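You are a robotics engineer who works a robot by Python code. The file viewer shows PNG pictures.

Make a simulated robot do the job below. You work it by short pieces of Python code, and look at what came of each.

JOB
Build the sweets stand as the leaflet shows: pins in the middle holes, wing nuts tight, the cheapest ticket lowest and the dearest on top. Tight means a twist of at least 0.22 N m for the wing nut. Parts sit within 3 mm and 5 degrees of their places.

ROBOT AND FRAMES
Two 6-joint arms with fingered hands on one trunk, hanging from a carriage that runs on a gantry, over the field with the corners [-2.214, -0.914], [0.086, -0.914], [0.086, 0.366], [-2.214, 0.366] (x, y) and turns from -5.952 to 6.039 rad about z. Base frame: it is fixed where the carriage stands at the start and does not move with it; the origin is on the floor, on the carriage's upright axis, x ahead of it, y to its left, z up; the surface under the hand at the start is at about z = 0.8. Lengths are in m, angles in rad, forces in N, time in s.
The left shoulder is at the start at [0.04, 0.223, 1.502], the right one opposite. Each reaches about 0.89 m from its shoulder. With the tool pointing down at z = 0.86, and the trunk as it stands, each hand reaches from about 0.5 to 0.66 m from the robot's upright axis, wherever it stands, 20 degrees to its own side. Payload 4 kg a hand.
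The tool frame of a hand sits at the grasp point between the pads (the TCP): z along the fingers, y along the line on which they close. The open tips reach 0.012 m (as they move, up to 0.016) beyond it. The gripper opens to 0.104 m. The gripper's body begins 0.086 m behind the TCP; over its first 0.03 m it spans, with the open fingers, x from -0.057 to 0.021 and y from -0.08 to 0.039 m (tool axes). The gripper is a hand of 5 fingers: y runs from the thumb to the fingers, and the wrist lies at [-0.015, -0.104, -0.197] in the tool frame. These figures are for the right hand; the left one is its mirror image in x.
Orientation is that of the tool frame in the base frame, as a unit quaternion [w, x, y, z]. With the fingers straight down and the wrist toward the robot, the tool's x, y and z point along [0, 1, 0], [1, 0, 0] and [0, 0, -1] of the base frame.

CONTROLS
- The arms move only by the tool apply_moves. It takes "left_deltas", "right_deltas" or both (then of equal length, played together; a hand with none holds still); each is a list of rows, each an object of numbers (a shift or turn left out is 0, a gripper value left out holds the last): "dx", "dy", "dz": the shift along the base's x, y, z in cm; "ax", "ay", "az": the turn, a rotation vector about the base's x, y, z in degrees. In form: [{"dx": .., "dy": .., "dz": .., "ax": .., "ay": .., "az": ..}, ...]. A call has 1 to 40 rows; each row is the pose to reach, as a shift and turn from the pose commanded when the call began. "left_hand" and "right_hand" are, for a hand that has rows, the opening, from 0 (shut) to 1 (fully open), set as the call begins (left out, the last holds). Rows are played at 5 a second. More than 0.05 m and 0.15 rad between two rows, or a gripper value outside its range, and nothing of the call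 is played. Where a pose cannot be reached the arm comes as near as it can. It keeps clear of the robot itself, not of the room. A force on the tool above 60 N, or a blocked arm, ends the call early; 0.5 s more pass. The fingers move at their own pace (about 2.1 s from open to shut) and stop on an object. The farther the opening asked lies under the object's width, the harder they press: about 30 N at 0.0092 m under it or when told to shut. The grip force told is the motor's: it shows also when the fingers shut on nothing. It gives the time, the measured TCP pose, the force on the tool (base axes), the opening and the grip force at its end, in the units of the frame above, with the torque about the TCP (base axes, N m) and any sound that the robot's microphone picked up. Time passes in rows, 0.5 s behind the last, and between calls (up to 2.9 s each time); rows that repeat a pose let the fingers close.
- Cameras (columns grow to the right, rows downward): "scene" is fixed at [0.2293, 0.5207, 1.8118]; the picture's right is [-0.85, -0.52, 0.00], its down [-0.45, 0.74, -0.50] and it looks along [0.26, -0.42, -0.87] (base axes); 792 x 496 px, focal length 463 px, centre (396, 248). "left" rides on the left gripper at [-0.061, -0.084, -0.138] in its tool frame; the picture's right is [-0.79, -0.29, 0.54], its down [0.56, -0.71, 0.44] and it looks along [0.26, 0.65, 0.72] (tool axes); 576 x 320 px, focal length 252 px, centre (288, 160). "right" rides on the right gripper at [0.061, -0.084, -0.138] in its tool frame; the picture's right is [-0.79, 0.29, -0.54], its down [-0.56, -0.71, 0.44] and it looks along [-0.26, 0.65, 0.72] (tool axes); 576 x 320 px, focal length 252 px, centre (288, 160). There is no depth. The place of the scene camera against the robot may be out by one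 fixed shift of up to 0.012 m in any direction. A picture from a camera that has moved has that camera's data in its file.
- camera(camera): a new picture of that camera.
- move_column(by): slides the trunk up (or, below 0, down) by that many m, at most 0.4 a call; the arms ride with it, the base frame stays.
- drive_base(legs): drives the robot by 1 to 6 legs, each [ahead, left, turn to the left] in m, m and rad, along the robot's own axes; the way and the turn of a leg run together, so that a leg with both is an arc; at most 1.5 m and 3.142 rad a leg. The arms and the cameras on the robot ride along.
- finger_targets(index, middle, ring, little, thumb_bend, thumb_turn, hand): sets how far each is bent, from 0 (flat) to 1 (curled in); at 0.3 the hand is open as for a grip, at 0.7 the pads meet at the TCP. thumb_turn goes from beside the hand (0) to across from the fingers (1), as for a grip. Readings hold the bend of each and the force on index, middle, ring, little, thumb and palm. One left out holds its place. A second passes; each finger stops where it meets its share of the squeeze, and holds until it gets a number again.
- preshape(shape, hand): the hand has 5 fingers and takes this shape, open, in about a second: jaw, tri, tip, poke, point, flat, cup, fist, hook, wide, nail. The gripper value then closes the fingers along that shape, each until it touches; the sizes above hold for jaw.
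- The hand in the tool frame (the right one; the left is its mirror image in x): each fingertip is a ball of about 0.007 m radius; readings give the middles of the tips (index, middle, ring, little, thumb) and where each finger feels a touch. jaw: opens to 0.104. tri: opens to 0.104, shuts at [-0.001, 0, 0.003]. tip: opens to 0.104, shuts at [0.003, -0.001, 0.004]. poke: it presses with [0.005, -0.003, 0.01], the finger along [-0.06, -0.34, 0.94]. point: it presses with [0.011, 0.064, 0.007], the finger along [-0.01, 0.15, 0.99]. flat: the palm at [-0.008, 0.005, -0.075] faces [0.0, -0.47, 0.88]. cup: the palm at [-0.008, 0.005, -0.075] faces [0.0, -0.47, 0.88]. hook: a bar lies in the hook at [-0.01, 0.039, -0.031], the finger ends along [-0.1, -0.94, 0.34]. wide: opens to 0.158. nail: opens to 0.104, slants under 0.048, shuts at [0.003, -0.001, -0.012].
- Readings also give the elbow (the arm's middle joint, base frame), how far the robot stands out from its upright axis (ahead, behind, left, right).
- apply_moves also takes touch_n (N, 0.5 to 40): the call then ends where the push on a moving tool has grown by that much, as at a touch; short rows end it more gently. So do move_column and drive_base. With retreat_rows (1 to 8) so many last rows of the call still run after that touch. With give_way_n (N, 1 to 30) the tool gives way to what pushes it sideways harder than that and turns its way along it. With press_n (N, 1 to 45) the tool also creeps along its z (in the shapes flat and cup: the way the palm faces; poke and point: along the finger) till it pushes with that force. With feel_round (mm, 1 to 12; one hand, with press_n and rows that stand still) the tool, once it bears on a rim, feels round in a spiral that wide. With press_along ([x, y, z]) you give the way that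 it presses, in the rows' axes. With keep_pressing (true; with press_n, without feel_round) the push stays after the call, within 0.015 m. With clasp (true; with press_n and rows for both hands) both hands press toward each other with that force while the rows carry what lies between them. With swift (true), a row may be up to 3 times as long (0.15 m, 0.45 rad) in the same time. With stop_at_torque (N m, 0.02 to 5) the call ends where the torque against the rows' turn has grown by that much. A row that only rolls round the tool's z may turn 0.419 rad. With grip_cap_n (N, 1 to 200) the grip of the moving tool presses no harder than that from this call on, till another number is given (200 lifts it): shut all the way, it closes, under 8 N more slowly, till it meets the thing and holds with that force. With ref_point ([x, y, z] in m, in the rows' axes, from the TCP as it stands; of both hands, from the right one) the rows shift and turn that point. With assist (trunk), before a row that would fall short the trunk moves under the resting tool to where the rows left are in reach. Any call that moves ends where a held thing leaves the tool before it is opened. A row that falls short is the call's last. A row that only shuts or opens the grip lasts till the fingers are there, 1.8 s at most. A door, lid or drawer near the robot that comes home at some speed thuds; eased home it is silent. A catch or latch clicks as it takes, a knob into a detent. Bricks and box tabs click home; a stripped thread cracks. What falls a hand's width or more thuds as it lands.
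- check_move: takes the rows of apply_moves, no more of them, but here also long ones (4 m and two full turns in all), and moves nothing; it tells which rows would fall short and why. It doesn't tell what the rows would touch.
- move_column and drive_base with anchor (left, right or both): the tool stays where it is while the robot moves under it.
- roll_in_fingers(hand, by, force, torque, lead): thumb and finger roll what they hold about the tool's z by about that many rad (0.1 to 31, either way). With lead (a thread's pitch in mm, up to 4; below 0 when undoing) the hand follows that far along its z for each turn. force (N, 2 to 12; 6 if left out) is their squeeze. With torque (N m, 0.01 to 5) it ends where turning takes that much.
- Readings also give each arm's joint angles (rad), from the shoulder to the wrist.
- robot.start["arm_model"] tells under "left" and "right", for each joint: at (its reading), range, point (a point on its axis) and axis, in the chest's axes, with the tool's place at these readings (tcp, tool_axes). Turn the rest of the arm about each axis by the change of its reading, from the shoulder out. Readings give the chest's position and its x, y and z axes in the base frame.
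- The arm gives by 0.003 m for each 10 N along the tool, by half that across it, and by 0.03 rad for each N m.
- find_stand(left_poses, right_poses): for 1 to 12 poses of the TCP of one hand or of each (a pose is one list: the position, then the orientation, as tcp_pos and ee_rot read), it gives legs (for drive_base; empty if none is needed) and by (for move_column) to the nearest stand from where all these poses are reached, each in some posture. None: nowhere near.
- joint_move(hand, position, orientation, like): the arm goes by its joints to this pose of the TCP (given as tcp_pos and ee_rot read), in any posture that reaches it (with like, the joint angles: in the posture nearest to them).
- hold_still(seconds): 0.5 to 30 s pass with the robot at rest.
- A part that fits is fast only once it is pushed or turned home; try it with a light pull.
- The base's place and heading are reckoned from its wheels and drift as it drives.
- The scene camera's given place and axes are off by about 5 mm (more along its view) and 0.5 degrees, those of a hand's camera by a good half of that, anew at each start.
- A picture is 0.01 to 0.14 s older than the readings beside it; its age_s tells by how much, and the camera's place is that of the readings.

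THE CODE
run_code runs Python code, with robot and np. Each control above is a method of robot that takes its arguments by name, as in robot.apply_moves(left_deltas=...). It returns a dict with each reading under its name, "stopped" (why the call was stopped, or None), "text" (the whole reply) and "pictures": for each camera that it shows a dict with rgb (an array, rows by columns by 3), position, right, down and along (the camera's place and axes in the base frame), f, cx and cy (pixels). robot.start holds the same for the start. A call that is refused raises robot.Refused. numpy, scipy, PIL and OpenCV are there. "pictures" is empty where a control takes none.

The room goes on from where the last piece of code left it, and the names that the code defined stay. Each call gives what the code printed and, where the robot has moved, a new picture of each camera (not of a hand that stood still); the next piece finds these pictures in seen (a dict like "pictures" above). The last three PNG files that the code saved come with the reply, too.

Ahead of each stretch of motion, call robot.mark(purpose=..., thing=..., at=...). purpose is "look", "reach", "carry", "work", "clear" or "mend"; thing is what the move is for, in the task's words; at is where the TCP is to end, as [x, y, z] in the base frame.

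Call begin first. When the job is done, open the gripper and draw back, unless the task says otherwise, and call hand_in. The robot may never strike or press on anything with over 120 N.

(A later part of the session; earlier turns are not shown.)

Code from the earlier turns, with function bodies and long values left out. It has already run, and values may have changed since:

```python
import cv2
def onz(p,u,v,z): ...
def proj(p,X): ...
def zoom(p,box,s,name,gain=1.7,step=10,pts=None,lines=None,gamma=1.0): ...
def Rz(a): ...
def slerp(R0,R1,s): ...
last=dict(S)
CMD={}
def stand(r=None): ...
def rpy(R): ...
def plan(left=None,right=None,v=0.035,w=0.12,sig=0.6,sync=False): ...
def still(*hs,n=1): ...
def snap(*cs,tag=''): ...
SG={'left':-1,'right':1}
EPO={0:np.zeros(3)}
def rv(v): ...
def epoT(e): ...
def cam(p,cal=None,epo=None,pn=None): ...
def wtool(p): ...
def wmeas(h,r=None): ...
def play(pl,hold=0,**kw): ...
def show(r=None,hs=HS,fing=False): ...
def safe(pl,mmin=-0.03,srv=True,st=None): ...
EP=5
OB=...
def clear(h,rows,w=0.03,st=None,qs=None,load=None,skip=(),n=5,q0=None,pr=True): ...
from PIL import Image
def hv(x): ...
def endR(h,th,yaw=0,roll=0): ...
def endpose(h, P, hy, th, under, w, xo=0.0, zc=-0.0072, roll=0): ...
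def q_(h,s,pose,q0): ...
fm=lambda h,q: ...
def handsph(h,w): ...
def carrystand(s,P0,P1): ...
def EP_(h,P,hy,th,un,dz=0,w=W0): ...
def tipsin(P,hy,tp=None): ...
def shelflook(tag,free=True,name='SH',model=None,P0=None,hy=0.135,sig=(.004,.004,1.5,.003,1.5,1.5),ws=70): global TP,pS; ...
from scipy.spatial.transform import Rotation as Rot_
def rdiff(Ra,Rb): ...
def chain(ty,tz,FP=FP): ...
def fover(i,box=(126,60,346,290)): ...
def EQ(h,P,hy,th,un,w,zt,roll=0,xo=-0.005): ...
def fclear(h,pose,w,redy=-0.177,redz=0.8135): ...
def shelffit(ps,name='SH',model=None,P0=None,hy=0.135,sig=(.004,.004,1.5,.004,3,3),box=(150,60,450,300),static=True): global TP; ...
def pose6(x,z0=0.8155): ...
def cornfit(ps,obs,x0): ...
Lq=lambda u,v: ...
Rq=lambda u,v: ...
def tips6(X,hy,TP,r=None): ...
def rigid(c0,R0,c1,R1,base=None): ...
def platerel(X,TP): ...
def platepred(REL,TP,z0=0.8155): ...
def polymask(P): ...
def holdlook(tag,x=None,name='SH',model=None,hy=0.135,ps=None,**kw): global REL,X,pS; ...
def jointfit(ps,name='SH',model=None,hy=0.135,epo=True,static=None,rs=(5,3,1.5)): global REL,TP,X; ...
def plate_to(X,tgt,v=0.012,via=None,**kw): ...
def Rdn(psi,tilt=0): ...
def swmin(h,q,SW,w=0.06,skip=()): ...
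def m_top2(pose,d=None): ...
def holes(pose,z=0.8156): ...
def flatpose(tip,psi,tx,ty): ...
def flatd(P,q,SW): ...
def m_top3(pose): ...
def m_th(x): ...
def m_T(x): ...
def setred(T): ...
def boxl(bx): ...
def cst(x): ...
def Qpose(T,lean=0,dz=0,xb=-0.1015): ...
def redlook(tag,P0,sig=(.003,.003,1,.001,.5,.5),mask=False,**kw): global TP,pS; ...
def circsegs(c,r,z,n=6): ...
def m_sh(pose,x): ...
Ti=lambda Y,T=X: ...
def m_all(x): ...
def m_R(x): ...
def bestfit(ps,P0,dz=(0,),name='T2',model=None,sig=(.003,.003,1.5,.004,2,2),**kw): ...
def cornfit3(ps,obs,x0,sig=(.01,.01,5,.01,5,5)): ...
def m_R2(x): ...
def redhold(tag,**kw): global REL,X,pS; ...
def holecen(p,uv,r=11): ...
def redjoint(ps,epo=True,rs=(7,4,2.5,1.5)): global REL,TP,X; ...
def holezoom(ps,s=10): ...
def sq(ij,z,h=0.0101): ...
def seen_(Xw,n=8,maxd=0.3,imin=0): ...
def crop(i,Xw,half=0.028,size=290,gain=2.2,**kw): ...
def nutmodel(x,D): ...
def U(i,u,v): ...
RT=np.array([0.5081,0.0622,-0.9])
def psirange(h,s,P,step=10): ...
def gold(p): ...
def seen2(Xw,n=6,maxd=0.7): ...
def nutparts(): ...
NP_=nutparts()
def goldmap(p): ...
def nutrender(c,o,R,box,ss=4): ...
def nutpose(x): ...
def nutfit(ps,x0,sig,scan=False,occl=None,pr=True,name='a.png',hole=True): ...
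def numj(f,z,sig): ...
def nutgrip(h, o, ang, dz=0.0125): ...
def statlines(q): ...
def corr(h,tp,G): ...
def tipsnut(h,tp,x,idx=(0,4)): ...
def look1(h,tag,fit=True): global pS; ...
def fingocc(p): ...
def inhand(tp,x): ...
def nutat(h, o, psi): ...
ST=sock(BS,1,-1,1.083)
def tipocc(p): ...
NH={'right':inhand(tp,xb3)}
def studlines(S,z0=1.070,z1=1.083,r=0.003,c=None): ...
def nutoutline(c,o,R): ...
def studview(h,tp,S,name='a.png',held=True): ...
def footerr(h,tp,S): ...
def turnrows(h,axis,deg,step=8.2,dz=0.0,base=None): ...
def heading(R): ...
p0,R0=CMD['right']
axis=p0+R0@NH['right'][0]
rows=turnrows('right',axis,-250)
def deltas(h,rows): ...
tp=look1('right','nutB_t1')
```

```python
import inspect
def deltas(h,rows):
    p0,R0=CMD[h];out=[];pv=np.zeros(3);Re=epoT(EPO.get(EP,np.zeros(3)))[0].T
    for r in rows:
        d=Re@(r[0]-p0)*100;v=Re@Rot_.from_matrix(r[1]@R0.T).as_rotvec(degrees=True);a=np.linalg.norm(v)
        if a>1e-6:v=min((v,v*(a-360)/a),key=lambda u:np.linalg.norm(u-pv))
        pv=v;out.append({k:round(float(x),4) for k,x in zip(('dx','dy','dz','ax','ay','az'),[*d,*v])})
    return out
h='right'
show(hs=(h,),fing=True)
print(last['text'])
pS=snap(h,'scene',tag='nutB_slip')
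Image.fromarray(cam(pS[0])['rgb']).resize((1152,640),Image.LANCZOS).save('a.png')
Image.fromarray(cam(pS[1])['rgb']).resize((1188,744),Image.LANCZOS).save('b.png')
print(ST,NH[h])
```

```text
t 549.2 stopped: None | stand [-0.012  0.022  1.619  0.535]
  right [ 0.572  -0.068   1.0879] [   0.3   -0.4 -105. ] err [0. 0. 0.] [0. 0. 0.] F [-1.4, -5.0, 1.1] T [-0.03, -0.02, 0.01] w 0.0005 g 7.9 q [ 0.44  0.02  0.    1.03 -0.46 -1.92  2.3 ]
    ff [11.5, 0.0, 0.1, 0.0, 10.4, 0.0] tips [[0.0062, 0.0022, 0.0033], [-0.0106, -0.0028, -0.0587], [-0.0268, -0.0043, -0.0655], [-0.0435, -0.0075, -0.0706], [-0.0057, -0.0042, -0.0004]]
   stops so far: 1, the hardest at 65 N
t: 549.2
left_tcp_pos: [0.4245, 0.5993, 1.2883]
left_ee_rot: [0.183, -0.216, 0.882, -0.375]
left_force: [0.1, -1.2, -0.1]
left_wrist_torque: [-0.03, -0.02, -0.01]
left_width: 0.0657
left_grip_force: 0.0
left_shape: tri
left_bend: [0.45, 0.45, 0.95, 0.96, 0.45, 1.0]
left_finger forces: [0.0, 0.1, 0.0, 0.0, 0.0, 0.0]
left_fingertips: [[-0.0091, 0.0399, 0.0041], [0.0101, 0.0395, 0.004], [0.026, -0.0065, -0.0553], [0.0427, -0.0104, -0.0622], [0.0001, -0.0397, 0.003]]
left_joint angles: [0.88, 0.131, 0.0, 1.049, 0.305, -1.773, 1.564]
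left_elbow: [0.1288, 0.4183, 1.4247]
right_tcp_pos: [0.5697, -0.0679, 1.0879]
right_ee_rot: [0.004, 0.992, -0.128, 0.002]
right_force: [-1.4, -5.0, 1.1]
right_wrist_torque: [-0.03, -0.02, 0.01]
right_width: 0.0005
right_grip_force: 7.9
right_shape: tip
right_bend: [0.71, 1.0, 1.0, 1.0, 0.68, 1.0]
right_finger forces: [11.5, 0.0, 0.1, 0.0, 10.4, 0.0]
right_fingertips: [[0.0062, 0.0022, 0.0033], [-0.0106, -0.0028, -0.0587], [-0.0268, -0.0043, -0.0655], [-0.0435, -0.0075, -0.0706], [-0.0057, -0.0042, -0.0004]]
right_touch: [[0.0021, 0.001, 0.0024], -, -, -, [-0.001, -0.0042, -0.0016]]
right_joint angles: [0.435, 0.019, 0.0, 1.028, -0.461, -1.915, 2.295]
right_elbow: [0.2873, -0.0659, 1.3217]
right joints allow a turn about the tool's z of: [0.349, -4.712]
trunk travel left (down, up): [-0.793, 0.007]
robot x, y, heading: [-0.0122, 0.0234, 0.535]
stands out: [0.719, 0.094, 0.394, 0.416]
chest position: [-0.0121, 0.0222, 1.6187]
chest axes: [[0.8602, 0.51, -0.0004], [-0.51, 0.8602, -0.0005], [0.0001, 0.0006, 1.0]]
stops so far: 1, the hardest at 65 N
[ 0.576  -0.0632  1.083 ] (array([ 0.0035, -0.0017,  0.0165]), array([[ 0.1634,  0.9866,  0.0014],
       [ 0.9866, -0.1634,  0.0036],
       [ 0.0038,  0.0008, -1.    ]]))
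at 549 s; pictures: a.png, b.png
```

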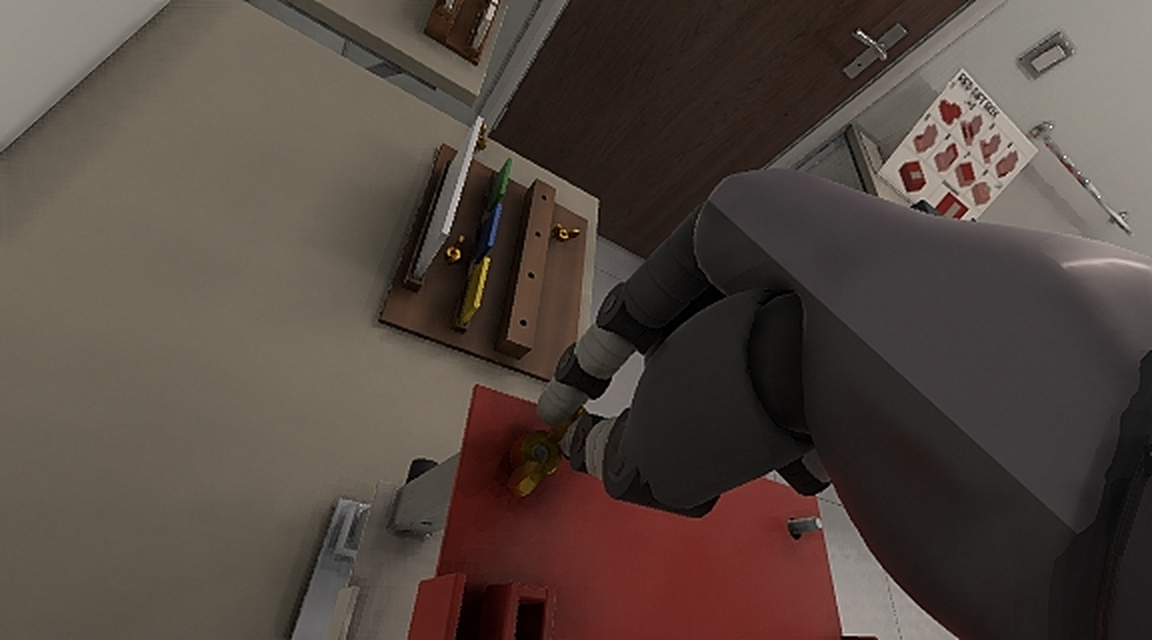

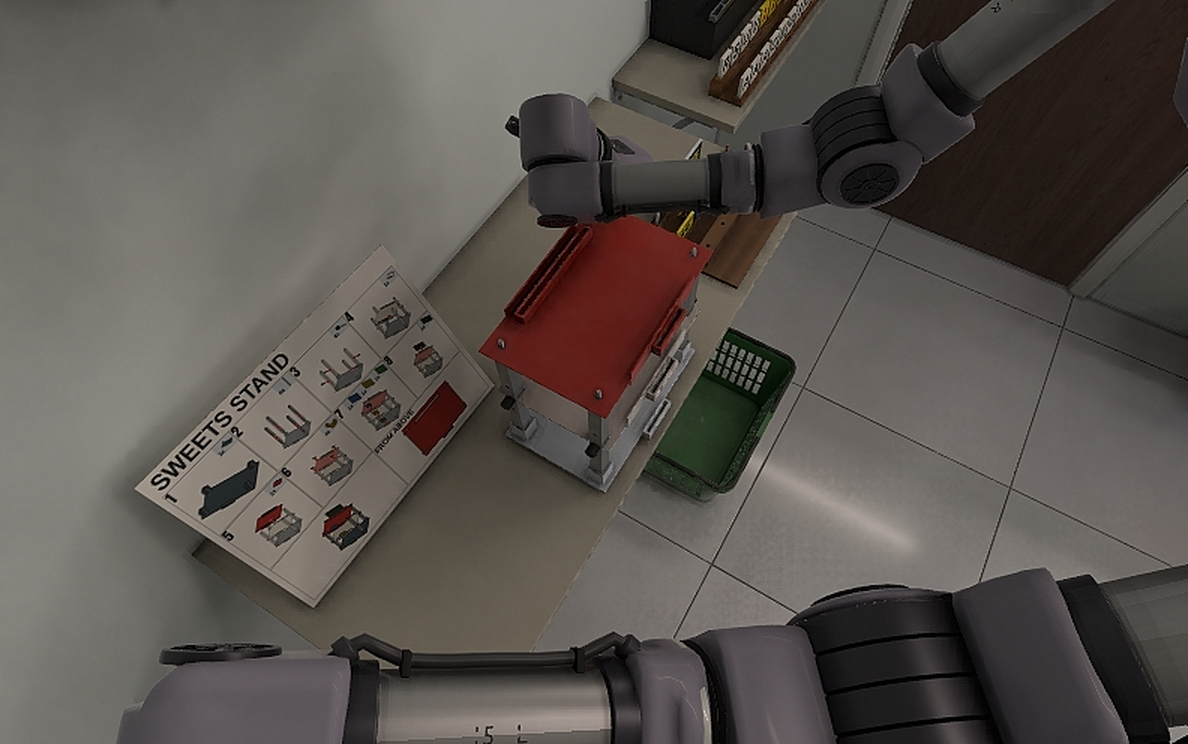

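```python
c=cam(pS[0]);tp=wtool(pS[0]);print(tp[0],rpy(tp[1]))
u=proj(c,ST);b=(int(u[0])-32,int(u[1])-36,int(u[0])+36,int(u[1])+32)
o=np.array([0.576,-0.059,1.074])
L=studlines(ST,c=c)
Image.fromarray(np.hstack([zoom(c,b,11,None,step=0,gain=2.6),zoom(c,b,11,None,step=10,gain=2.6,lines=L)])).save('a.png')
print(b,u)
print(NP_)
```

```text
[ 0.5722 -0.0678  1.0881] [   0.3   -0.4 -105. ]
(243, 180, 311, 248) [275.6505 216.7394]
[array([[ 0.0071,  0.    ,  0.0003],
       [ 0.0068,  0.0022,  0.0003],
       [ 0.0057,  0.0042,  0.0003],
       [ 0.0042,  0.0057,  0.0003],
       [ 0.0022,  0.0068,  0.0003],
       [ 0.    ,  0.0071,  0.0003],
       [-0.0022,  0.0068,  0.0003],
       [-0.0042,  0.0057,  0.0003],
       [-0.0057,  0.0042,  0.0003],
       [-0.0068,  0.0022,  0.0003],
       [-0.0071,  0.    ,  0.0003],
       [-0.0068, -0.0022,  0.0003],
       [-0.0057, -0.0042,  0.0003],
       [-0.0042, -0.0057,  0.0003],
       [-0.0022, -0.0068,  0.0003],
       [-0.    , -0.0071,  0.0003],
       [ 0.0022, -0.0068,  0.0003],
       [ 0.0042, -0.0057,  0.0003],
       [ 0.0057, -0.0042,  0.0003],
       [ 0.0068, -0.0022,  0.0003],
       [ 0.0071,  0.    ,  0.0078],
       [ 0.0068,  0.0022,  0.0078],
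       [ 0.0057,  0.0042,  0.0078],
       [ 0.0042,  0.0057,  0.0078],
       [ 0.0022,  0.0068,  0.0078],
       [ 0.    ,  0.0071,  0.0078],
       [-0.0022,  0.0068,  0.0078],
       [-0.0042,  0.0057,  0.0078],
       [-0.0057,  0.0042,  0.0078],
       [-0.0068,  0.0022,  0.0078],
       [-0.0071,  0.    ,  0.0078],
       [-0.0068, -0.0022,  0.0078],
       [-0.0057, -0.0042,  0.0078],
       [-0.0042, -0.0057,  0.0078],
       [-0.0022, -0.0068,  0.0078],
       [-0.    , -0.0071,  0.0078],
       [ 0.0022, -0.0068,  0.0078],
       [ 0.0042, -0.0057,  0.0078],
       [ 0.0057, -0.0042,  0.0078],
       [ 0.0068, -0.0022,  0.0078]]), array([[ 0.006 , -0.0019,  0.002 ],
       [ 0.006 ,  0.0019,  0.002 ],
       [ 0.015 , -0.0019,  0.0075],
       [ 0.015 ,  0.0019,  0.0075],
       [ 0.018 , -0.0019,  0.011 ],
       [ 0.018 ,  0.0019,  0.011 ],
       [ 0.018 , -0.0019,  0.0155],
       [ 0.018 ,  0.0019,  0.0155],
       [ 0.0155, -0.0019,  0.0185],
       [ 0.0155,  0.0019,  0.0185],
       [ 0.011 , -0.0019,  0.018 ],
       [ 0.011 ,  0.0019,  0.018 ],
       [ 0.0072, -0.0019,  0.013 ],
       [ 0.0072,  0.0019,  0.013 ],
       [ 0.006 , -0.0019,  0.008 ],
       [ 0.006 ,  0.0019,  0.008 ]]), array([[-0.006 , -0.0019,  0.002 ],
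       [-0.006 ,  0.0019,  0.002 ],
       [-0.015 , -0.0019,  0.0075],
       [-0.015 ,  0.0019,  0.0075],
       [-0.018 , -0.0019,  0.011 ],
       [-0.018 ,  0.0019,  0.011 ],
       [-0.018 , -0.0019,  0.0155],
       [-0.018 ,  0.0019,  0.0155],
       [-0.0155, -0.0019,  0.0185],
       [-0.0155,  0.0019,  0.0185],
       [-0.011 , -0.0019,  0.018 ],
       [-0.011 ,  0.0019,  0.018 ],
       [-0.0072, -0.0019,  0.013 ],
       [-0.0072,  0.0019,  0.013 ],
       [-0.006 , -0.0019,  0.008 ],
       [-0.006 ,  0.0019,  0.008 ]])]
at 549 s; pictures: a.png
```

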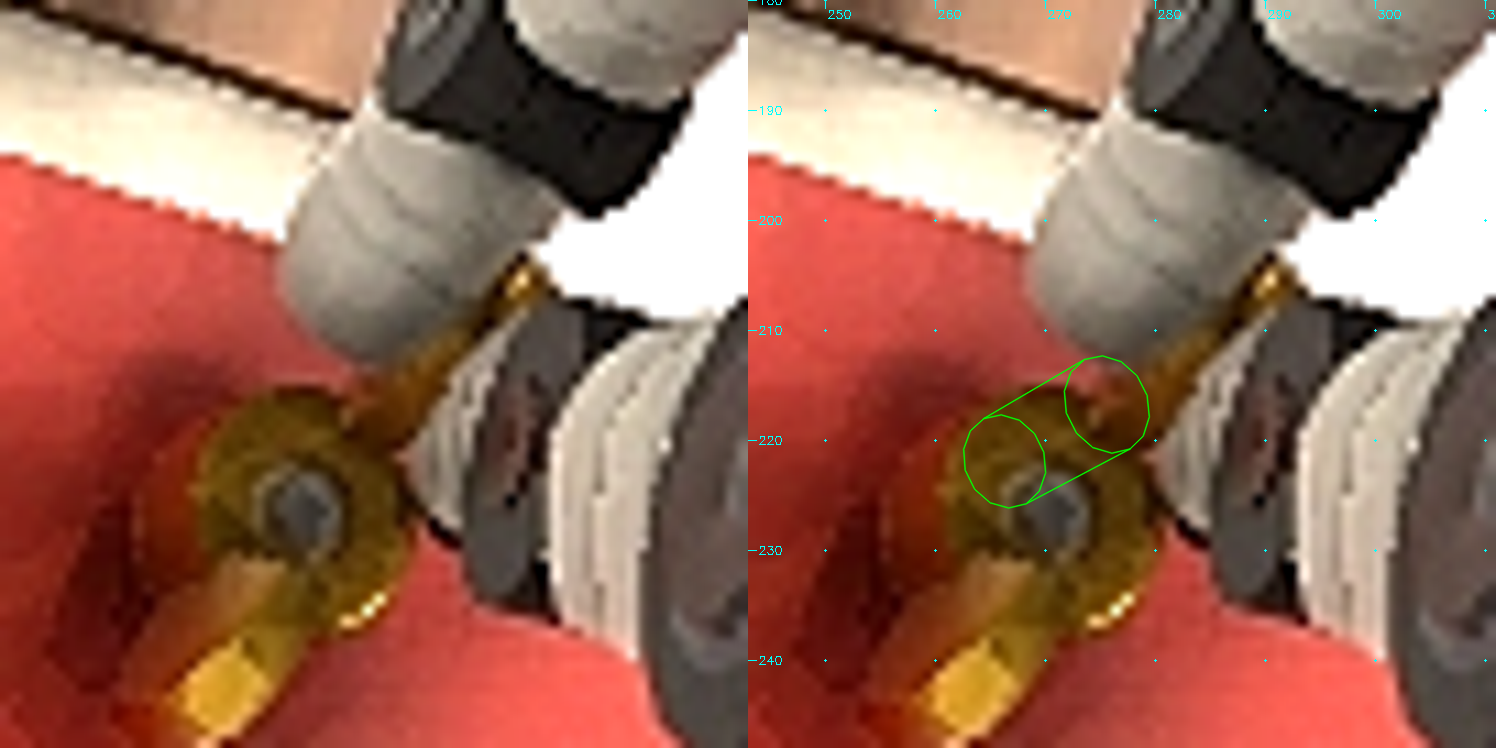

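```python
Sx=onz(c,270.5,226.3,1.083);print('stud now',Sx,'off',(Sx-ST)*1000)
p0,R0=CMD[h];d=np.r_[(ST-Sx)[:2],0];yt=np.r_[R0[:2,1],0]
p1=p0+d+yt*0.001
robot.mark(purpose='mend',thing='wing nut',at=list(p1+yt*0.005+[0,0,0.016]))
r=play({h:[(p0+(p1-p0)*t,R0) for t in(0.35,0.75,1)]});show(hs=(h,),fing=True)
if not r['stopped'] and np.linalg.norm(r[h+'_force'])<4:
    r=play({h:[(p1+yt*a+[0,0,z],R0) for a,z in((.003,0),(.005,.002),(.005,.008),(.005,.014),(.005,.016))]},right_hand=0.1);show(hs=(h,),fing=True)
    tp=look1(h,'nutB_free');c=cam(pS[0]);u=proj(c,ST);b=(int(u[0])-32,int(u[1])-36,int(u[0])+36,int(u[1])+32)
    Image.fromarray(np.hstack([zoom(c,b,11,None,step=0,gain=2.6),zoom(c,b,11,None,step=10,gain=2.6,lines=studlines(ST,c=c))])).save('a.png')
for ty,tz in((0.007,0.004),(0.025,0.005),(0.038,0.0041),(0.058,0.003)):
    P,a=chain(ty,tz);print(ty,np.round(np.degrees(a)),np.round(P,3).tolist())
```

```text
stud now [ 0.579  -0.0559  1.083 ] off [3.0334 7.3325 0.    ]
t 550.0 stopped: None | stand [-0.012  0.023  1.619  0.535]
  right [ 0.5689 -0.0737  1.0874] [   0.1   -0.1 -104.8] err [ 0.3  2.6 -0.5] [0.4 0.1 0.2] F [-0.1, 0.6, 1.6] T [-0.01, -0.01, -0.02] w 0.0006 g 8.5 q [ 0.42  0.03  0.    1.06 -0.45 -1.92  2.28]
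    ff [10.1, 0.0, 0.0, 0.0, 10.4, 0.1] tips [[0.0062, 0.0005, 0.0027], [-0.0106, -0.0028, -0.0587], [-0.0268, -0.0043, -0.0655], [-0.0435, -0.0075, -0.0706], [-0.0061, -0.0055, 0.0007]]
   stops so far: 1, the hardest at 65 N
t 551.5 stopped: None | stand [-0.012  0.023  1.619  0.535]
  right [ 0.569  -0.0797  1.1039] [   0.    -0.1 -104.8] err [1.6 1.4 0. ] [0.4 0.2 0.2] F [-0.8, 0.0, -0.7] T [0.01, -0.01, -0.02] w 0.0082 g 0.2 q [ 0.4   0.04  0.    1.13 -0.46 -1.97  2.25]
    ff [0.1, 0.0, 0.0, 0.0, 0.0, 0.0] tips [[0.0058, 0.0105, 0.0046], [-0.0098, -0.0042, -0.0464], [-0.027, -0.0075, -0.0553], [-0.0418, -0.0097, -0.0617], [-0.0001, -0.014, 0.0027]]
   stops so far: 1, the hardest at 65 N
0.007 [ 19. -35. -60.] [[0.025, -0.062], [0.038, -0.026], [0.023, -0.005], [0.007, 0.004]]
0.025 [ 36. -21. -48.] [[0.025, -0.062], [0.048, -0.031], [0.038, -0.007], [0.025, 0.005]]
0.038 [ 47.  -9. -36.] [[0.025, -0.062], [0.053, -0.036], [0.049, -0.01], [0.038, 0.004]]
0.058 [ 55.  11. -10.] [[0.025, -0.062], [0.056, -0.04], [0.061, -0.015], [0.058, 0.003]]
at 552 s; pictures: scene, right, a.png
```

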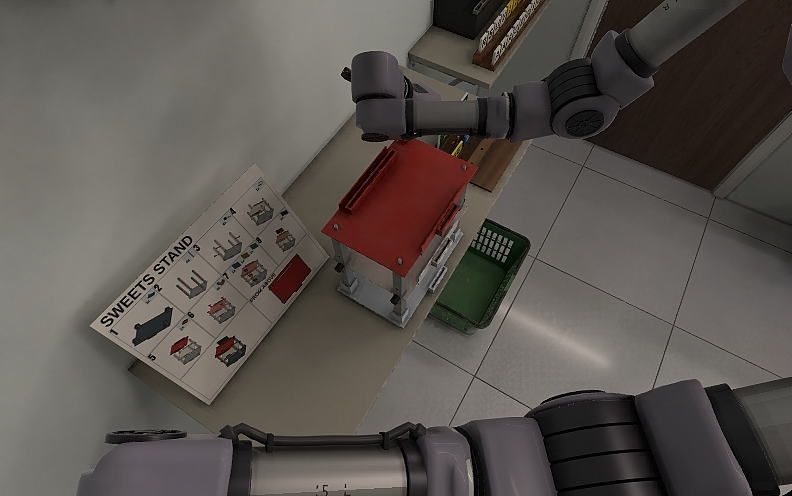

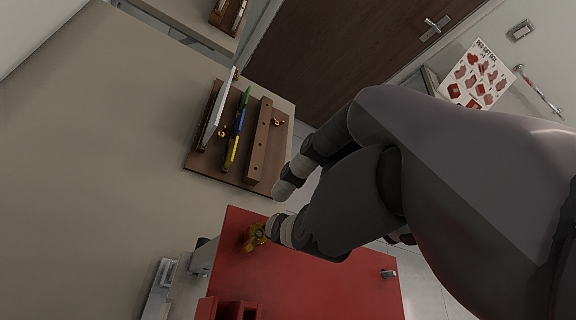

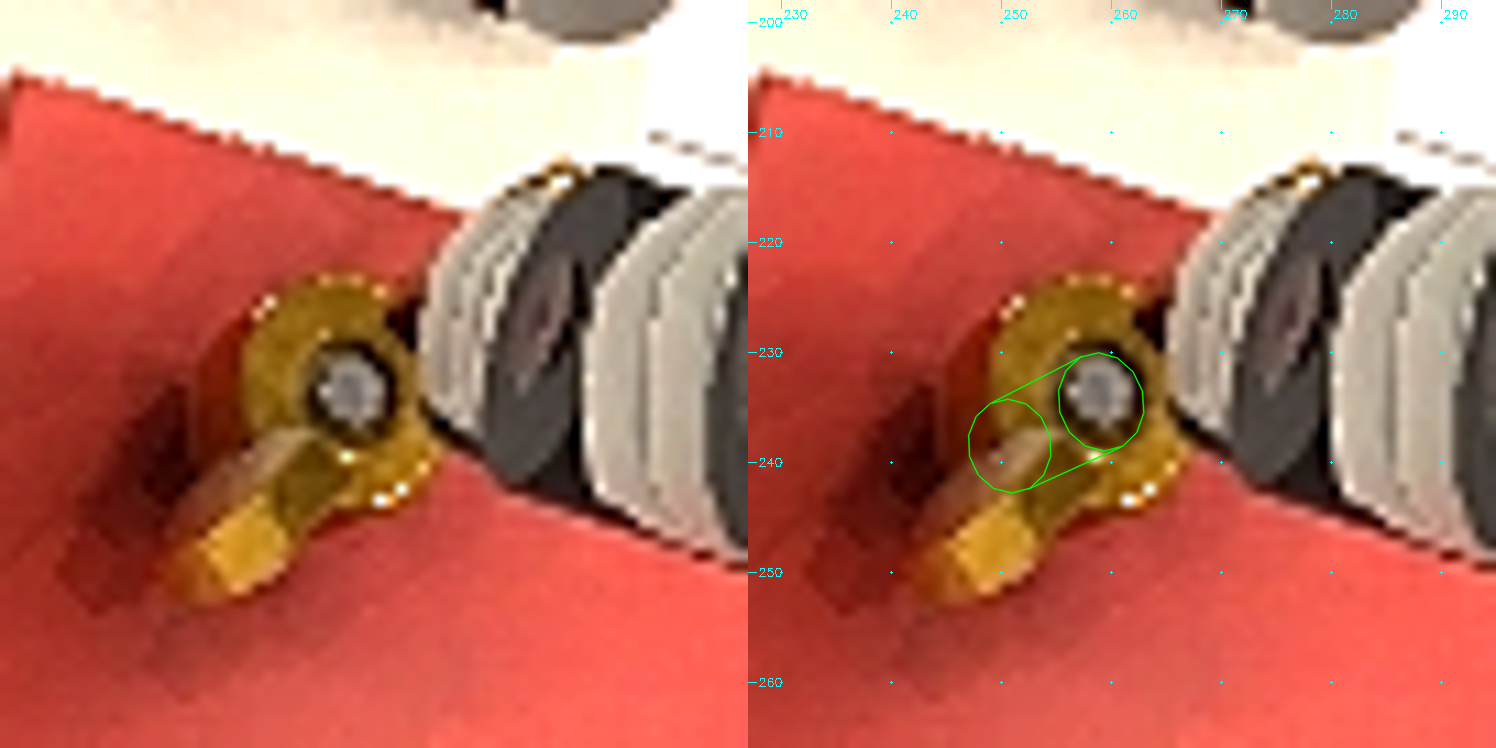

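```python
print('stud',onz(c,258.8,233.5,1.083))
for uv,z in(((247.0,247.5),1.075+0.0183),((276.3,214.3),1.075+0.018)):
    P=onz(c,*uv,z);d=P-ST;print(P,np.degrees(np.arctan2(d[1],d[0])),np.hypot(*d[:2]))
def nutlines(c,b,x,sc=11,gain=2.6):
    o,R=nutpose(x);im=zoom(c,b,sc,None,step=0,gain=gain)
    for P in NP_:cv2.polylines(im,[cv2.convexHull(np.round(((proj(c,o+P@R.T)-np.array(b[:2]))*sc-0.5)*16).astype(np.int32))],True,(0,255,0),1,cv2.LINE_AA,4)
    for a,b_ in nutoutline(c,o,R)[20:]:
        u=np.round(((proj(c,np.array([a,b_]))-np.array(b[:2]))*sc-0.5)*16).astype(int);cv2.line(im,tuple(u[0]),tuple(u[1]),(0,255,255),1,cv2.LINE_AA,4)
    return im
Image.fromarray(np.hstack([nutlines(c,b,[0.5765,-0.0635,z,80,0,0]) for z in(1.075,1.072)])).save('a.png')
IDX=np.array([0.011,0.058,0.003])
def fpose(h,tip,psi,tilt=8,idx=None):
    R=Rdn(psi);R=rv(R[:,0]*np.radians(tilt))@R
    i=(IDX if idx is None else idx)*[SG[h],1,1];return (np.array(tip,float)-R@i,R)
g=fpose(h,ST,10);print('thumb',g[0]+g[1]@[0,-0.06,0.002],SG)
```

```text
stud [ 0.5763 -0.0638  1.083 ]
[ 0.5876 -0.0502  1.0933] 48.275415867101565 0.01748743714567089
[ 0.5698 -0.0766  1.093 ] -114.67277908500708 0.01474596577745036
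thumb [ 0.4629 -0.0943  1.1004] {'left': -1, 'right': 1}
at 552 s; pictures: a.png
```

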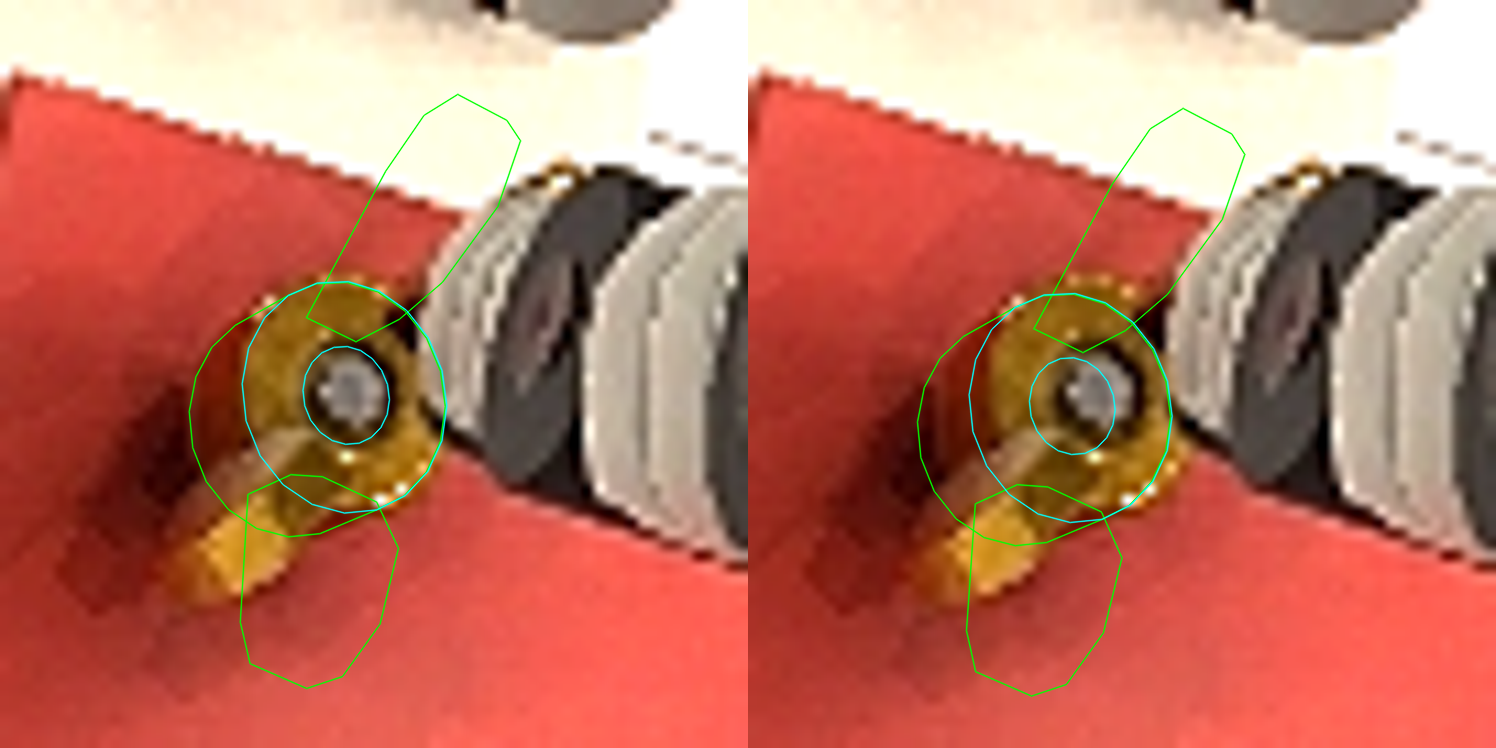

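```python
ST=np.array([0.5762,-0.0636,1.083])
def orb(S,a,r,z):return np.array([S[0]+r*np.cos(np.radians(a)),S[1]+r*np.sin(np.radians(a)),z])
PSO=10
H=fpose(h,orb(ST,-34,0.0165,1.106),PSO)
p0,R0=CMD[h]
m1=(p0+[0,0,0.012],Rz(6)@R0)
m2=((p0+H[0])/2+[0,0,0.014],slerp(R0,H[1],0.55))
pl=plan(right=[m1,m2,H],v=0.02,w=0.145,sig=0.5);safe(pl)
clear(h,pl[h],w=0.104,skip=('post0','post1'))
print([k for k in OB])
tl=np.array([[p+R@t for t in([.011,.058,.003],[0,-.06,.002])] for p,R in pl[h]]);print(np.round(tl[:,:,2].T,3))
```

```text
right 16 rows m 0.04 |q6| 1.29 dq 0.14 end [-0.14  0.31  0.    1.9   0.08 -1.29  0.47]
  clear right redTs-hand24 10mm@0; redTb-hand24 15mm@0; post1-1-hand0 15mm@15; redT-hand24 25mm@0; post-1-1-hand24 48mm@12
['table', 'wall', 'leaflet', 'sign', 'tickets', 'rack', 'tray', 'shelf', 'base', 'wshelf', 'letters', 'sock11', 'sock1-1', 'sock-11', 'sock-1-1', 'post11', 'post1-1', 'post-1-1', 'post-11', 'pinFR', 'pinNR', 'pinNL', 'pinFL', 'upshelf', 'upbr1', 'upbr2', 'shelf2', 'board', 'board2', 'board3', 'board4', 'redT', 'redTl', 'redTs', 'redTb', 'redTh']
[[1.104 1.112 1.114 1.115 1.115 1.116 1.116 1.116 1.116 1.114 1.113 1.111 1.109 1.107 1.106 1.106]
 [1.104 1.112 1.116 1.117 1.119 1.121 1.123 1.125 1.127 1.126 1.126 1.125 1.125 1.124 1.124 1.123]]
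at 552 s; pictures: scene
```

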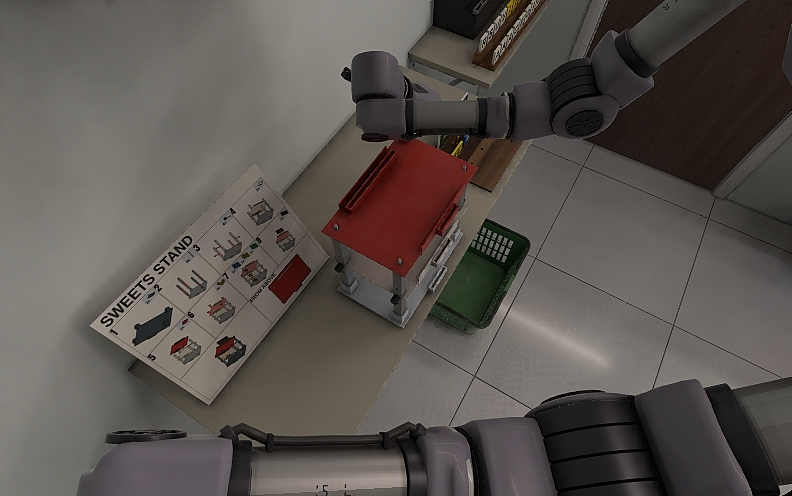

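```python
robot.mark(purpose='reach',thing='wing nut',at=list(H[0]))
r=play(pl,right_hand=1.0);show(hs=(h,),fing=True)
tp=look1(h,'nutB_hover');c=cam(pS[0])
def nbox(c,S,r=36):
    u=proj(c,S);return (int(u[0])-r,int(u[1])-r,int(u[0])+r,int(u[1])+r)
b=nbox(c,ST)
Image.fromarray(np.hstack([zoom(c,b,10,None,step=0,gain=2.6),nutlines(c,b,[*ST[:2],1.075,56,0,0],sc=10)])).save('a.png')
ti=tp[0]+tp[1]@np.array(last[h+'_fingertips'][0]);print(ti,(ti-ST)*1000)
```

```text
t 555.2 stopped: None | stand [-0.012  0.023  1.619  0.535]
  right [ 0.5361 -0.0912  1.1169] [-0.3  8.1 10.1] err [ 0.5  2.3 -0.1] [-0.3  0.   0.2] F [0.0, -0.6, -0.3] T [-0.04, 0.01, -0.03] w 0.102 g 0.0 q [-0.14  0.29  0.    1.9   0.07 -1.29  0.46]
    ff [0.0, 0.0, 0.0, 0.0, 0.1, 0.1] tips [[0.0109, 0.056, 0.004], [-0.0098, -0.0042, -0.0464], [-0.027, -0.0075, -0.0553], [-0.0418, -0.0097, -0.0617], [-0.0003, -0.0595, 0.0024]]
   stops so far: 1, the hardest at 65 N
[ 0.5877 -0.0699  1.1043] [11.4951 -6.3256 21.2993]
at 555 s; pictures: scene, right, a.png
```

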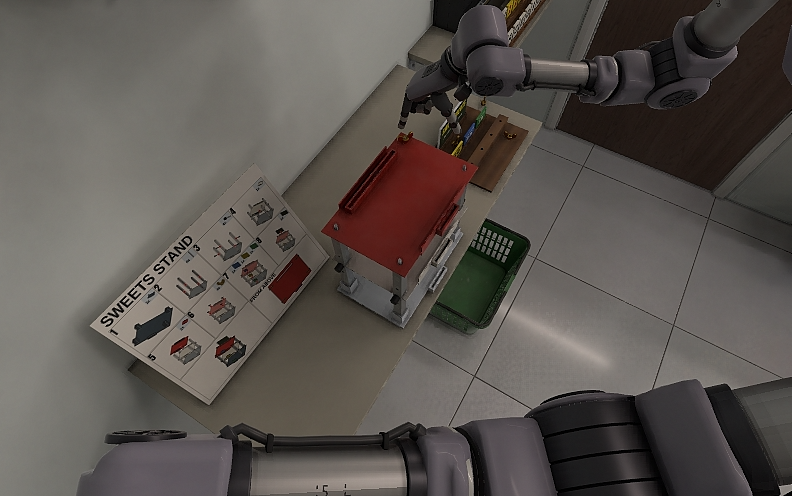

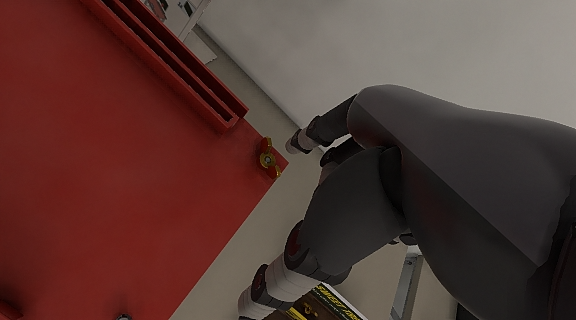

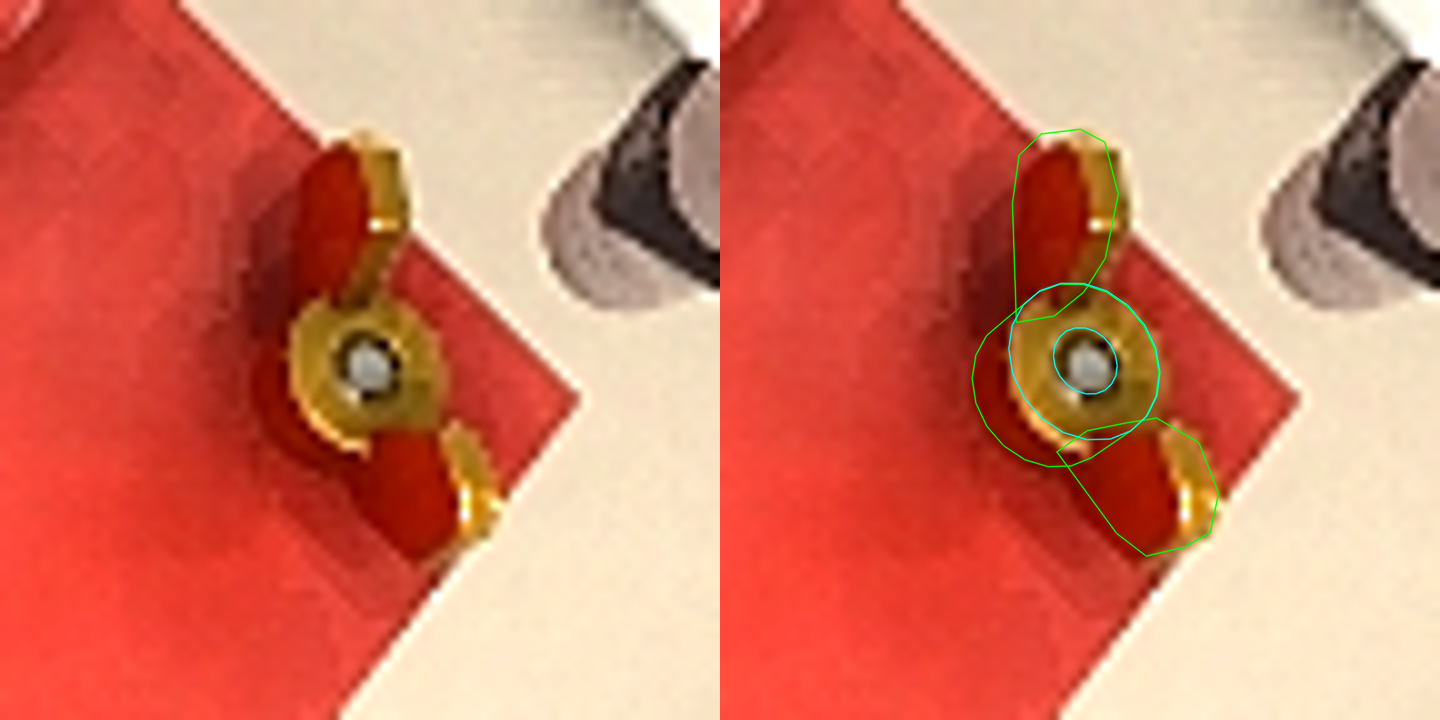

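```python
IDX=np.array([0.0109,0.056,0.004]);CMD[h]=(wmeas(h)[0],CMD[h][1])
def orbit(h,S,a0,deg,z0,z1,psi,r=0.016,step=24,tilt=8):
    n=int(np.ceil(deg/step));return [fpose(h,orb(S,a0-deg*t,r,z0+(z1-z0)*t),psi,tilt) for t in np.linspace(0,1,n+1)[1:]]
def tipw(h,i=0,tp=None):
    tp=tp or wmeas(h);return tp[0]+tp[1]@np.array(last[h+'_fingertips'][i])
def tipang(h,S,i=0,tp=None):
    d=tipw(h,i,tp)-S;return np.round([np.degrees(np.arctan2(d[1],d[0])),np.hypot(*d[:2])*1000,d[2]*1000],1)
rows=[fpose(h,orb(ST,a,r_,z),PSO) for a,r_,z in((-34,.016,1.100),(-36,.0165,1.095),(-42,.0165,1.090),(-55,.016,1.0865))]+orbit(h,ST,-55,720+35,1.086,1.0845,PSO)
pl={h:rows};safe(pl);clear(h,rows,w=0.104,skip=('post1-1',))
robot.mark(purpose='work',thing='wing nut',at=list(rows[-1][0]))
r=play(pl,touch_n=4);show(hs=(h,),fing=True)
tp=look1(h,'nutB_spin1');c=cam(pS[0]);b=nbox(c,ST);ta=tipang(h,ST,0,tp);print(ta)
Image.fromarray(np.hstack([zoom(c,b,10,None,step=0,gain=2.6),nutlines(c,b,[*ST[:2],1.073,ta[0]-35,0,0],sc=10)])).save('a.png')
```

```text
right 36 rows m 0.38 |q6| 1.22 dq 0.02 end [-0.19  0.3   0.    1.87  0.07 -1.22  0.48]
  clear right redT-hand0 7mm@35; post-1-1-hand24 16mm@26; redTs-hand0 20mm@12; redTb-hand0 21mm@13; redTl-hand24 66mm@26
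t 558.3 stopped: stopped in row 11 (right hand): the force on the tool changed by as much as was asked; the commanded pose now lies on the row's line, as far along as the tool got | stand [-0.012  0.022  1.619  0.535]
  right [ 0.5065 -0.0864  1.0978] [-0.7  8.1  9.4] err [0. 0. 0.] [0. 0. 0.] F [-0.6, -0.9, -0.4] T [-0.05, 0.02, -0.08] w 0.1043 g 0.0 q [-0.2   0.22  0.    1.91 -0.01 -1.25  0.45]
    ff [1.5, 0.0, 0.0, 0.1, 0.1, 0.0] tips [[0.0108, 0.0574, 0.0036], [-0.0098, -0.0042, -0.0464], [-0.027, -0.0075, -0.0553], [-0.0418, -0.0097, -0.0617], [-0.0003, -0.0595, 0.0024]]
   stops so far: 1, the hardest at 65 N | stopped in row 11 (right hand): the force on the tool changed by as much as was asked; the commanded pose now lies on the row's line, as far along as the tool got
[-173.3   15.5    1.6]
at 558 s; pictures: scene, right, a.png
```

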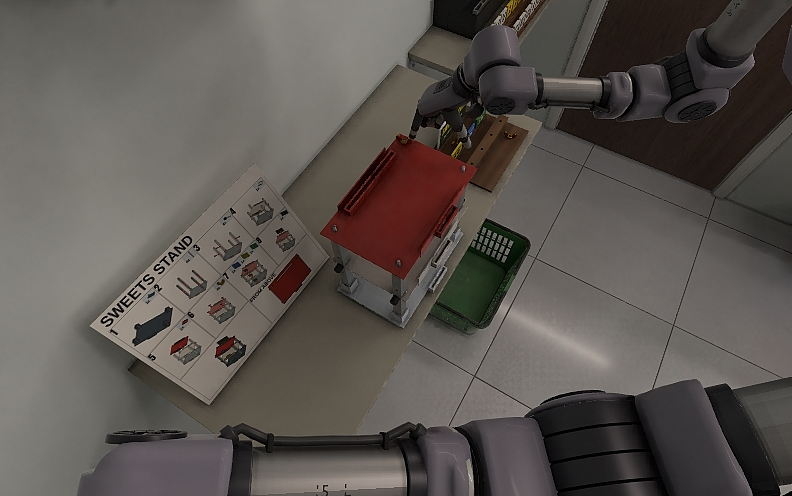

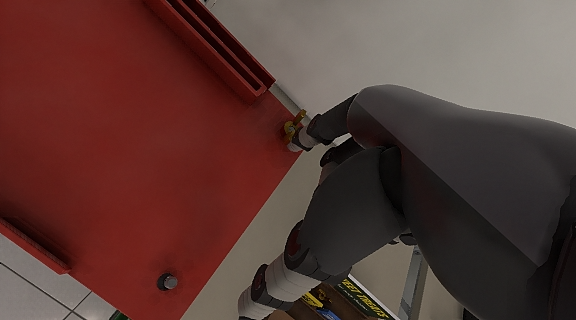

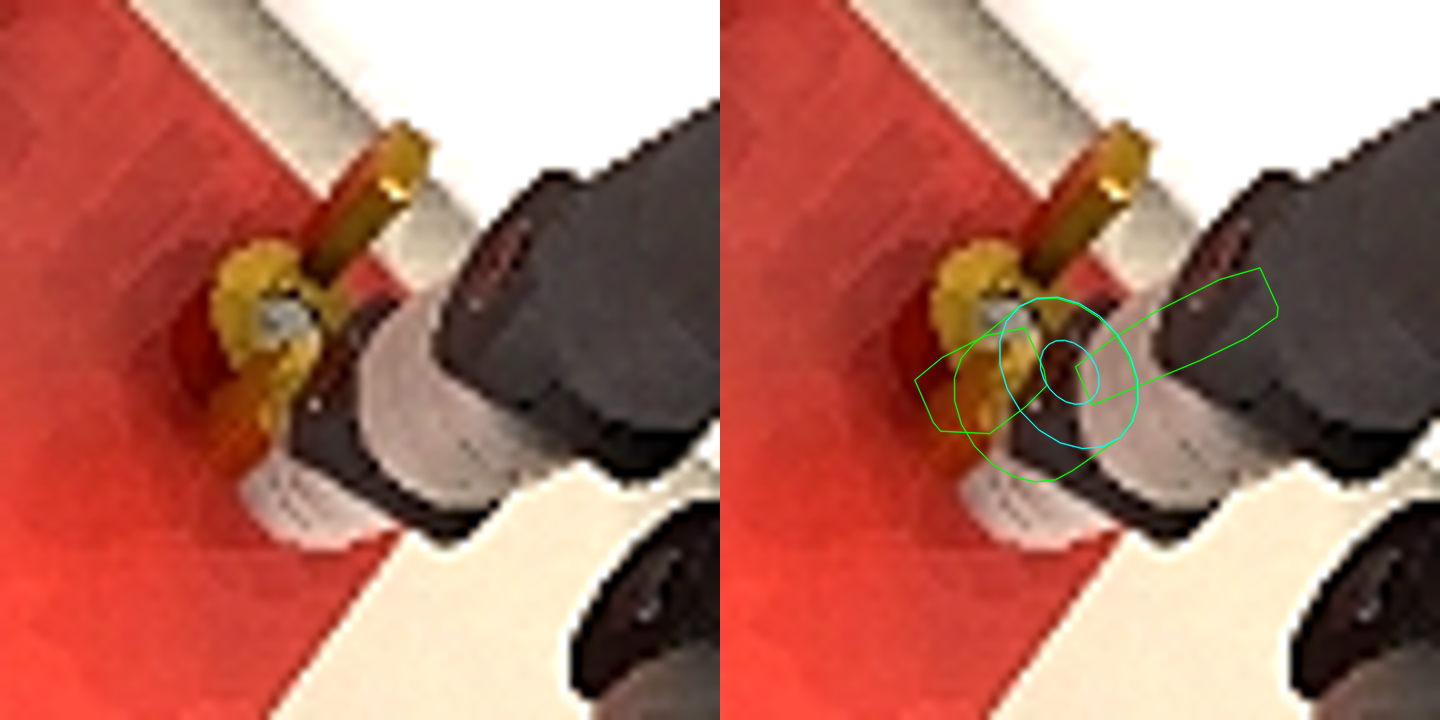

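```python
print(last[h+'_touch'])
Sx=onz(c,b[0]+28.6,b[1]+31.6,1.083);print('stud',Sx,(Sx-ST)*1000)
Image.fromarray(np.hstack([nutlines(c,b,[*Sx[:2],z,a,0,0],sc=10) for z,a in((1.075,0),(1.074,5))])).save('a.png')
print(psirange(h,stand(),ST+[0,0,0.007]))
print(last['text'].split('right_tcp_pos')[1][:900])
```

```text
[[0.016, 0.064, 0.0042], None, None, None, None]
stud [ 0.5739 -0.056   1.083 ] [-2.3253  7.6279  0.    ]
[(120, [0.6, 0.3, 0.0, 0.9, 0.8, -1.9, -2.2]), (-140, [0.5, 0.0, 0.0, 1.0, -0.4, -1.9, 2.4])]
: [0.5043, -0.0866, 1.0978]
right_ee_rot: [-0.041, 0.643, 0.763, -0.058]
right_force: [-0.6, -0.9, -0.4]
right_wrist_torque: [-0.05, 0.02, -0.08]
right_width: 0.1043
right_grip_force: 0.0
right_shape: tip
right_bend: [0.3, 0.93, 0.95, 0.96, 0.3, 0.98]
right_finger forces: [1.5, 0.0, 0.0, 0.1, 0.1, 0.0]
right_fingertips: [[0.0108, 0.0574, 0.0036], [-0.0098, -0.0042, -0.0464], [-0.027, -0.0075, -0.0553], [-0.0418, -0.0097, -0.0617], [-0.0003, -0.0595, 0.0024]]
right_touch: [[0.016, 0.064, 0.0042], -, -, -, -]
right_joint angles: [-0.201, 0.218, 0.0, 1.908, -0.01, -1.246, 0.454]
right_elbow: [0.1408, -0.2319, 1.2859]
right joints allow a turn about the tool's z of: [1.745, -2.269]
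trunk travel left (down, up): [-0.792, 0.008]
robot x, y, heading: [-0.0123, 0.0234, 0.535]
stands out: [0.719, 0.094, 0.394, 0.427]
chest position: [-0.0121, 0.0225, 1.6187]
chest axes: [[0.8602, 0.51, -0.0002],
at 558 s; pictures: a.png
```

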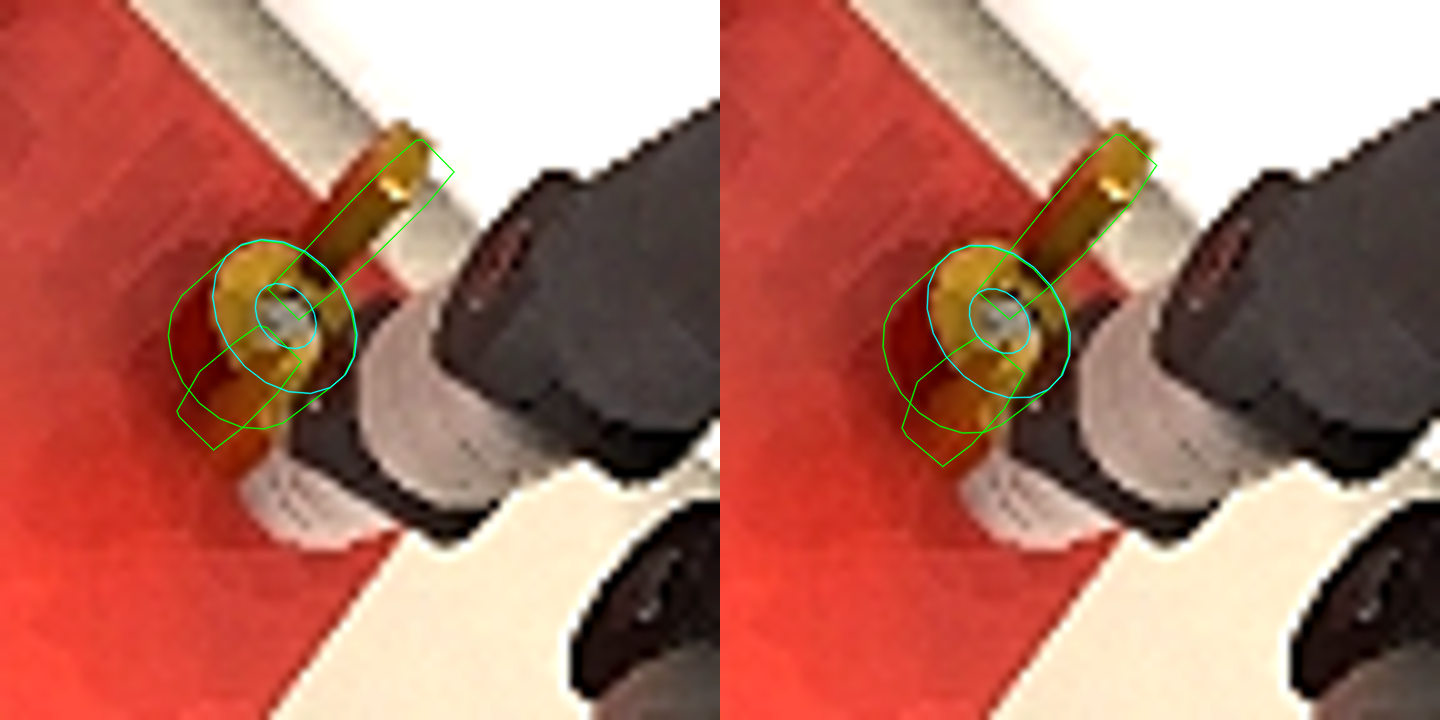

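```python
SPO=0.183
def span(h,S,psi,zb,mid=(0.0034,0.0)):
    # thumb and index on both sides of the stud at S; zb: height of the fingertip middles
    R=Rdn(psi);return (np.array([S[0],S[1],zb])-R@np.array([mid[0]*SG[h],mid[1],0.0037]),R)
p0,R0=CMD[h];G=span(h,ST,50,1.087)
wp=[(p0+[0,-0.007,0.006],R0),(p0+[0.006,-0.006,0.022],R0),((G[0]+[0,0,0.024]),Rdn(44)),(G[0]+[0,0,0.018],G[1]),(G[0],G[1],0.008)]
pl=plan(right=wp,v=0.014,w=0.12,sig=0.6);safe(pl);clear(h,pl[h][-4:],w=0.019,skip=('post1-1',),q0=last[h+'_joint angles'])
for p,R in pl[h]:print(np.round(p,4),np.round(rpy(R),1))
test=[span(h,ST,a,1.087) for a in(10,-14,-38)]
print(robot.check_move(right_deltas=deltas(h,pl[h]))['text'])
```

```text
right 13 rows m 0.42 |q6| 1.02 dq 0.14 end [-0.05  0.44  0.    1.7   0.64 -1.02 -0.33]
  clear right redT-hand0 10mm@3; redTb-hand1 15mm@3; redTs-hand1 16mm@3; post-1-1-hand26 107mm@3; shelf-hand0 121mm@3
[ 0.5065 -0.0872  1.0986] [-0.7  8.1  9.4]
[ 0.5075 -0.0908  1.1043] [-0.7  8.1  9.5]
[ 0.512  -0.0919  1.1143] [-0.6  7.9 10.2]
[ 0.5217 -0.0886  1.1186] [-0.3  7.  14.4]
[ 0.5343 -0.0836  1.1181] [ 0.1  5.5 20.9]
[ 0.5472 -0.0785  1.1171] [ 0.3  3.9 27.6]
[ 0.56   -0.0733  1.1161] [ 0.3  2.3 34.3]
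[ 0.5719 -0.0685  1.1147] [ 0.2  0.8 40.9]
[ 0.578  -0.0661  1.1105] [ 0.   0.1 47. ]
[ 0.5788 -0.0658  1.1033] [ 0.   0.  49.7]
[ 0.5788 -0.0658  1.0958] [ 0.  0. 50.]
[ 0.5788 -0.0658  1.0914] [ 0.  0. 50.]
[ 0.5788 -0.0658  1.0907] [ 0.  0. 50.]
every row is in reach
right fingertips at the last pose, as now bent (base frame): [[0.606, -0.013, 1.087], [0.583, -0.074, 1.137], [0.593, -0.087, 1.145], [0.603, -0.099, 1.152], [0.54, -0.11, 1.088]]
at 558 s; pictures: scene
```

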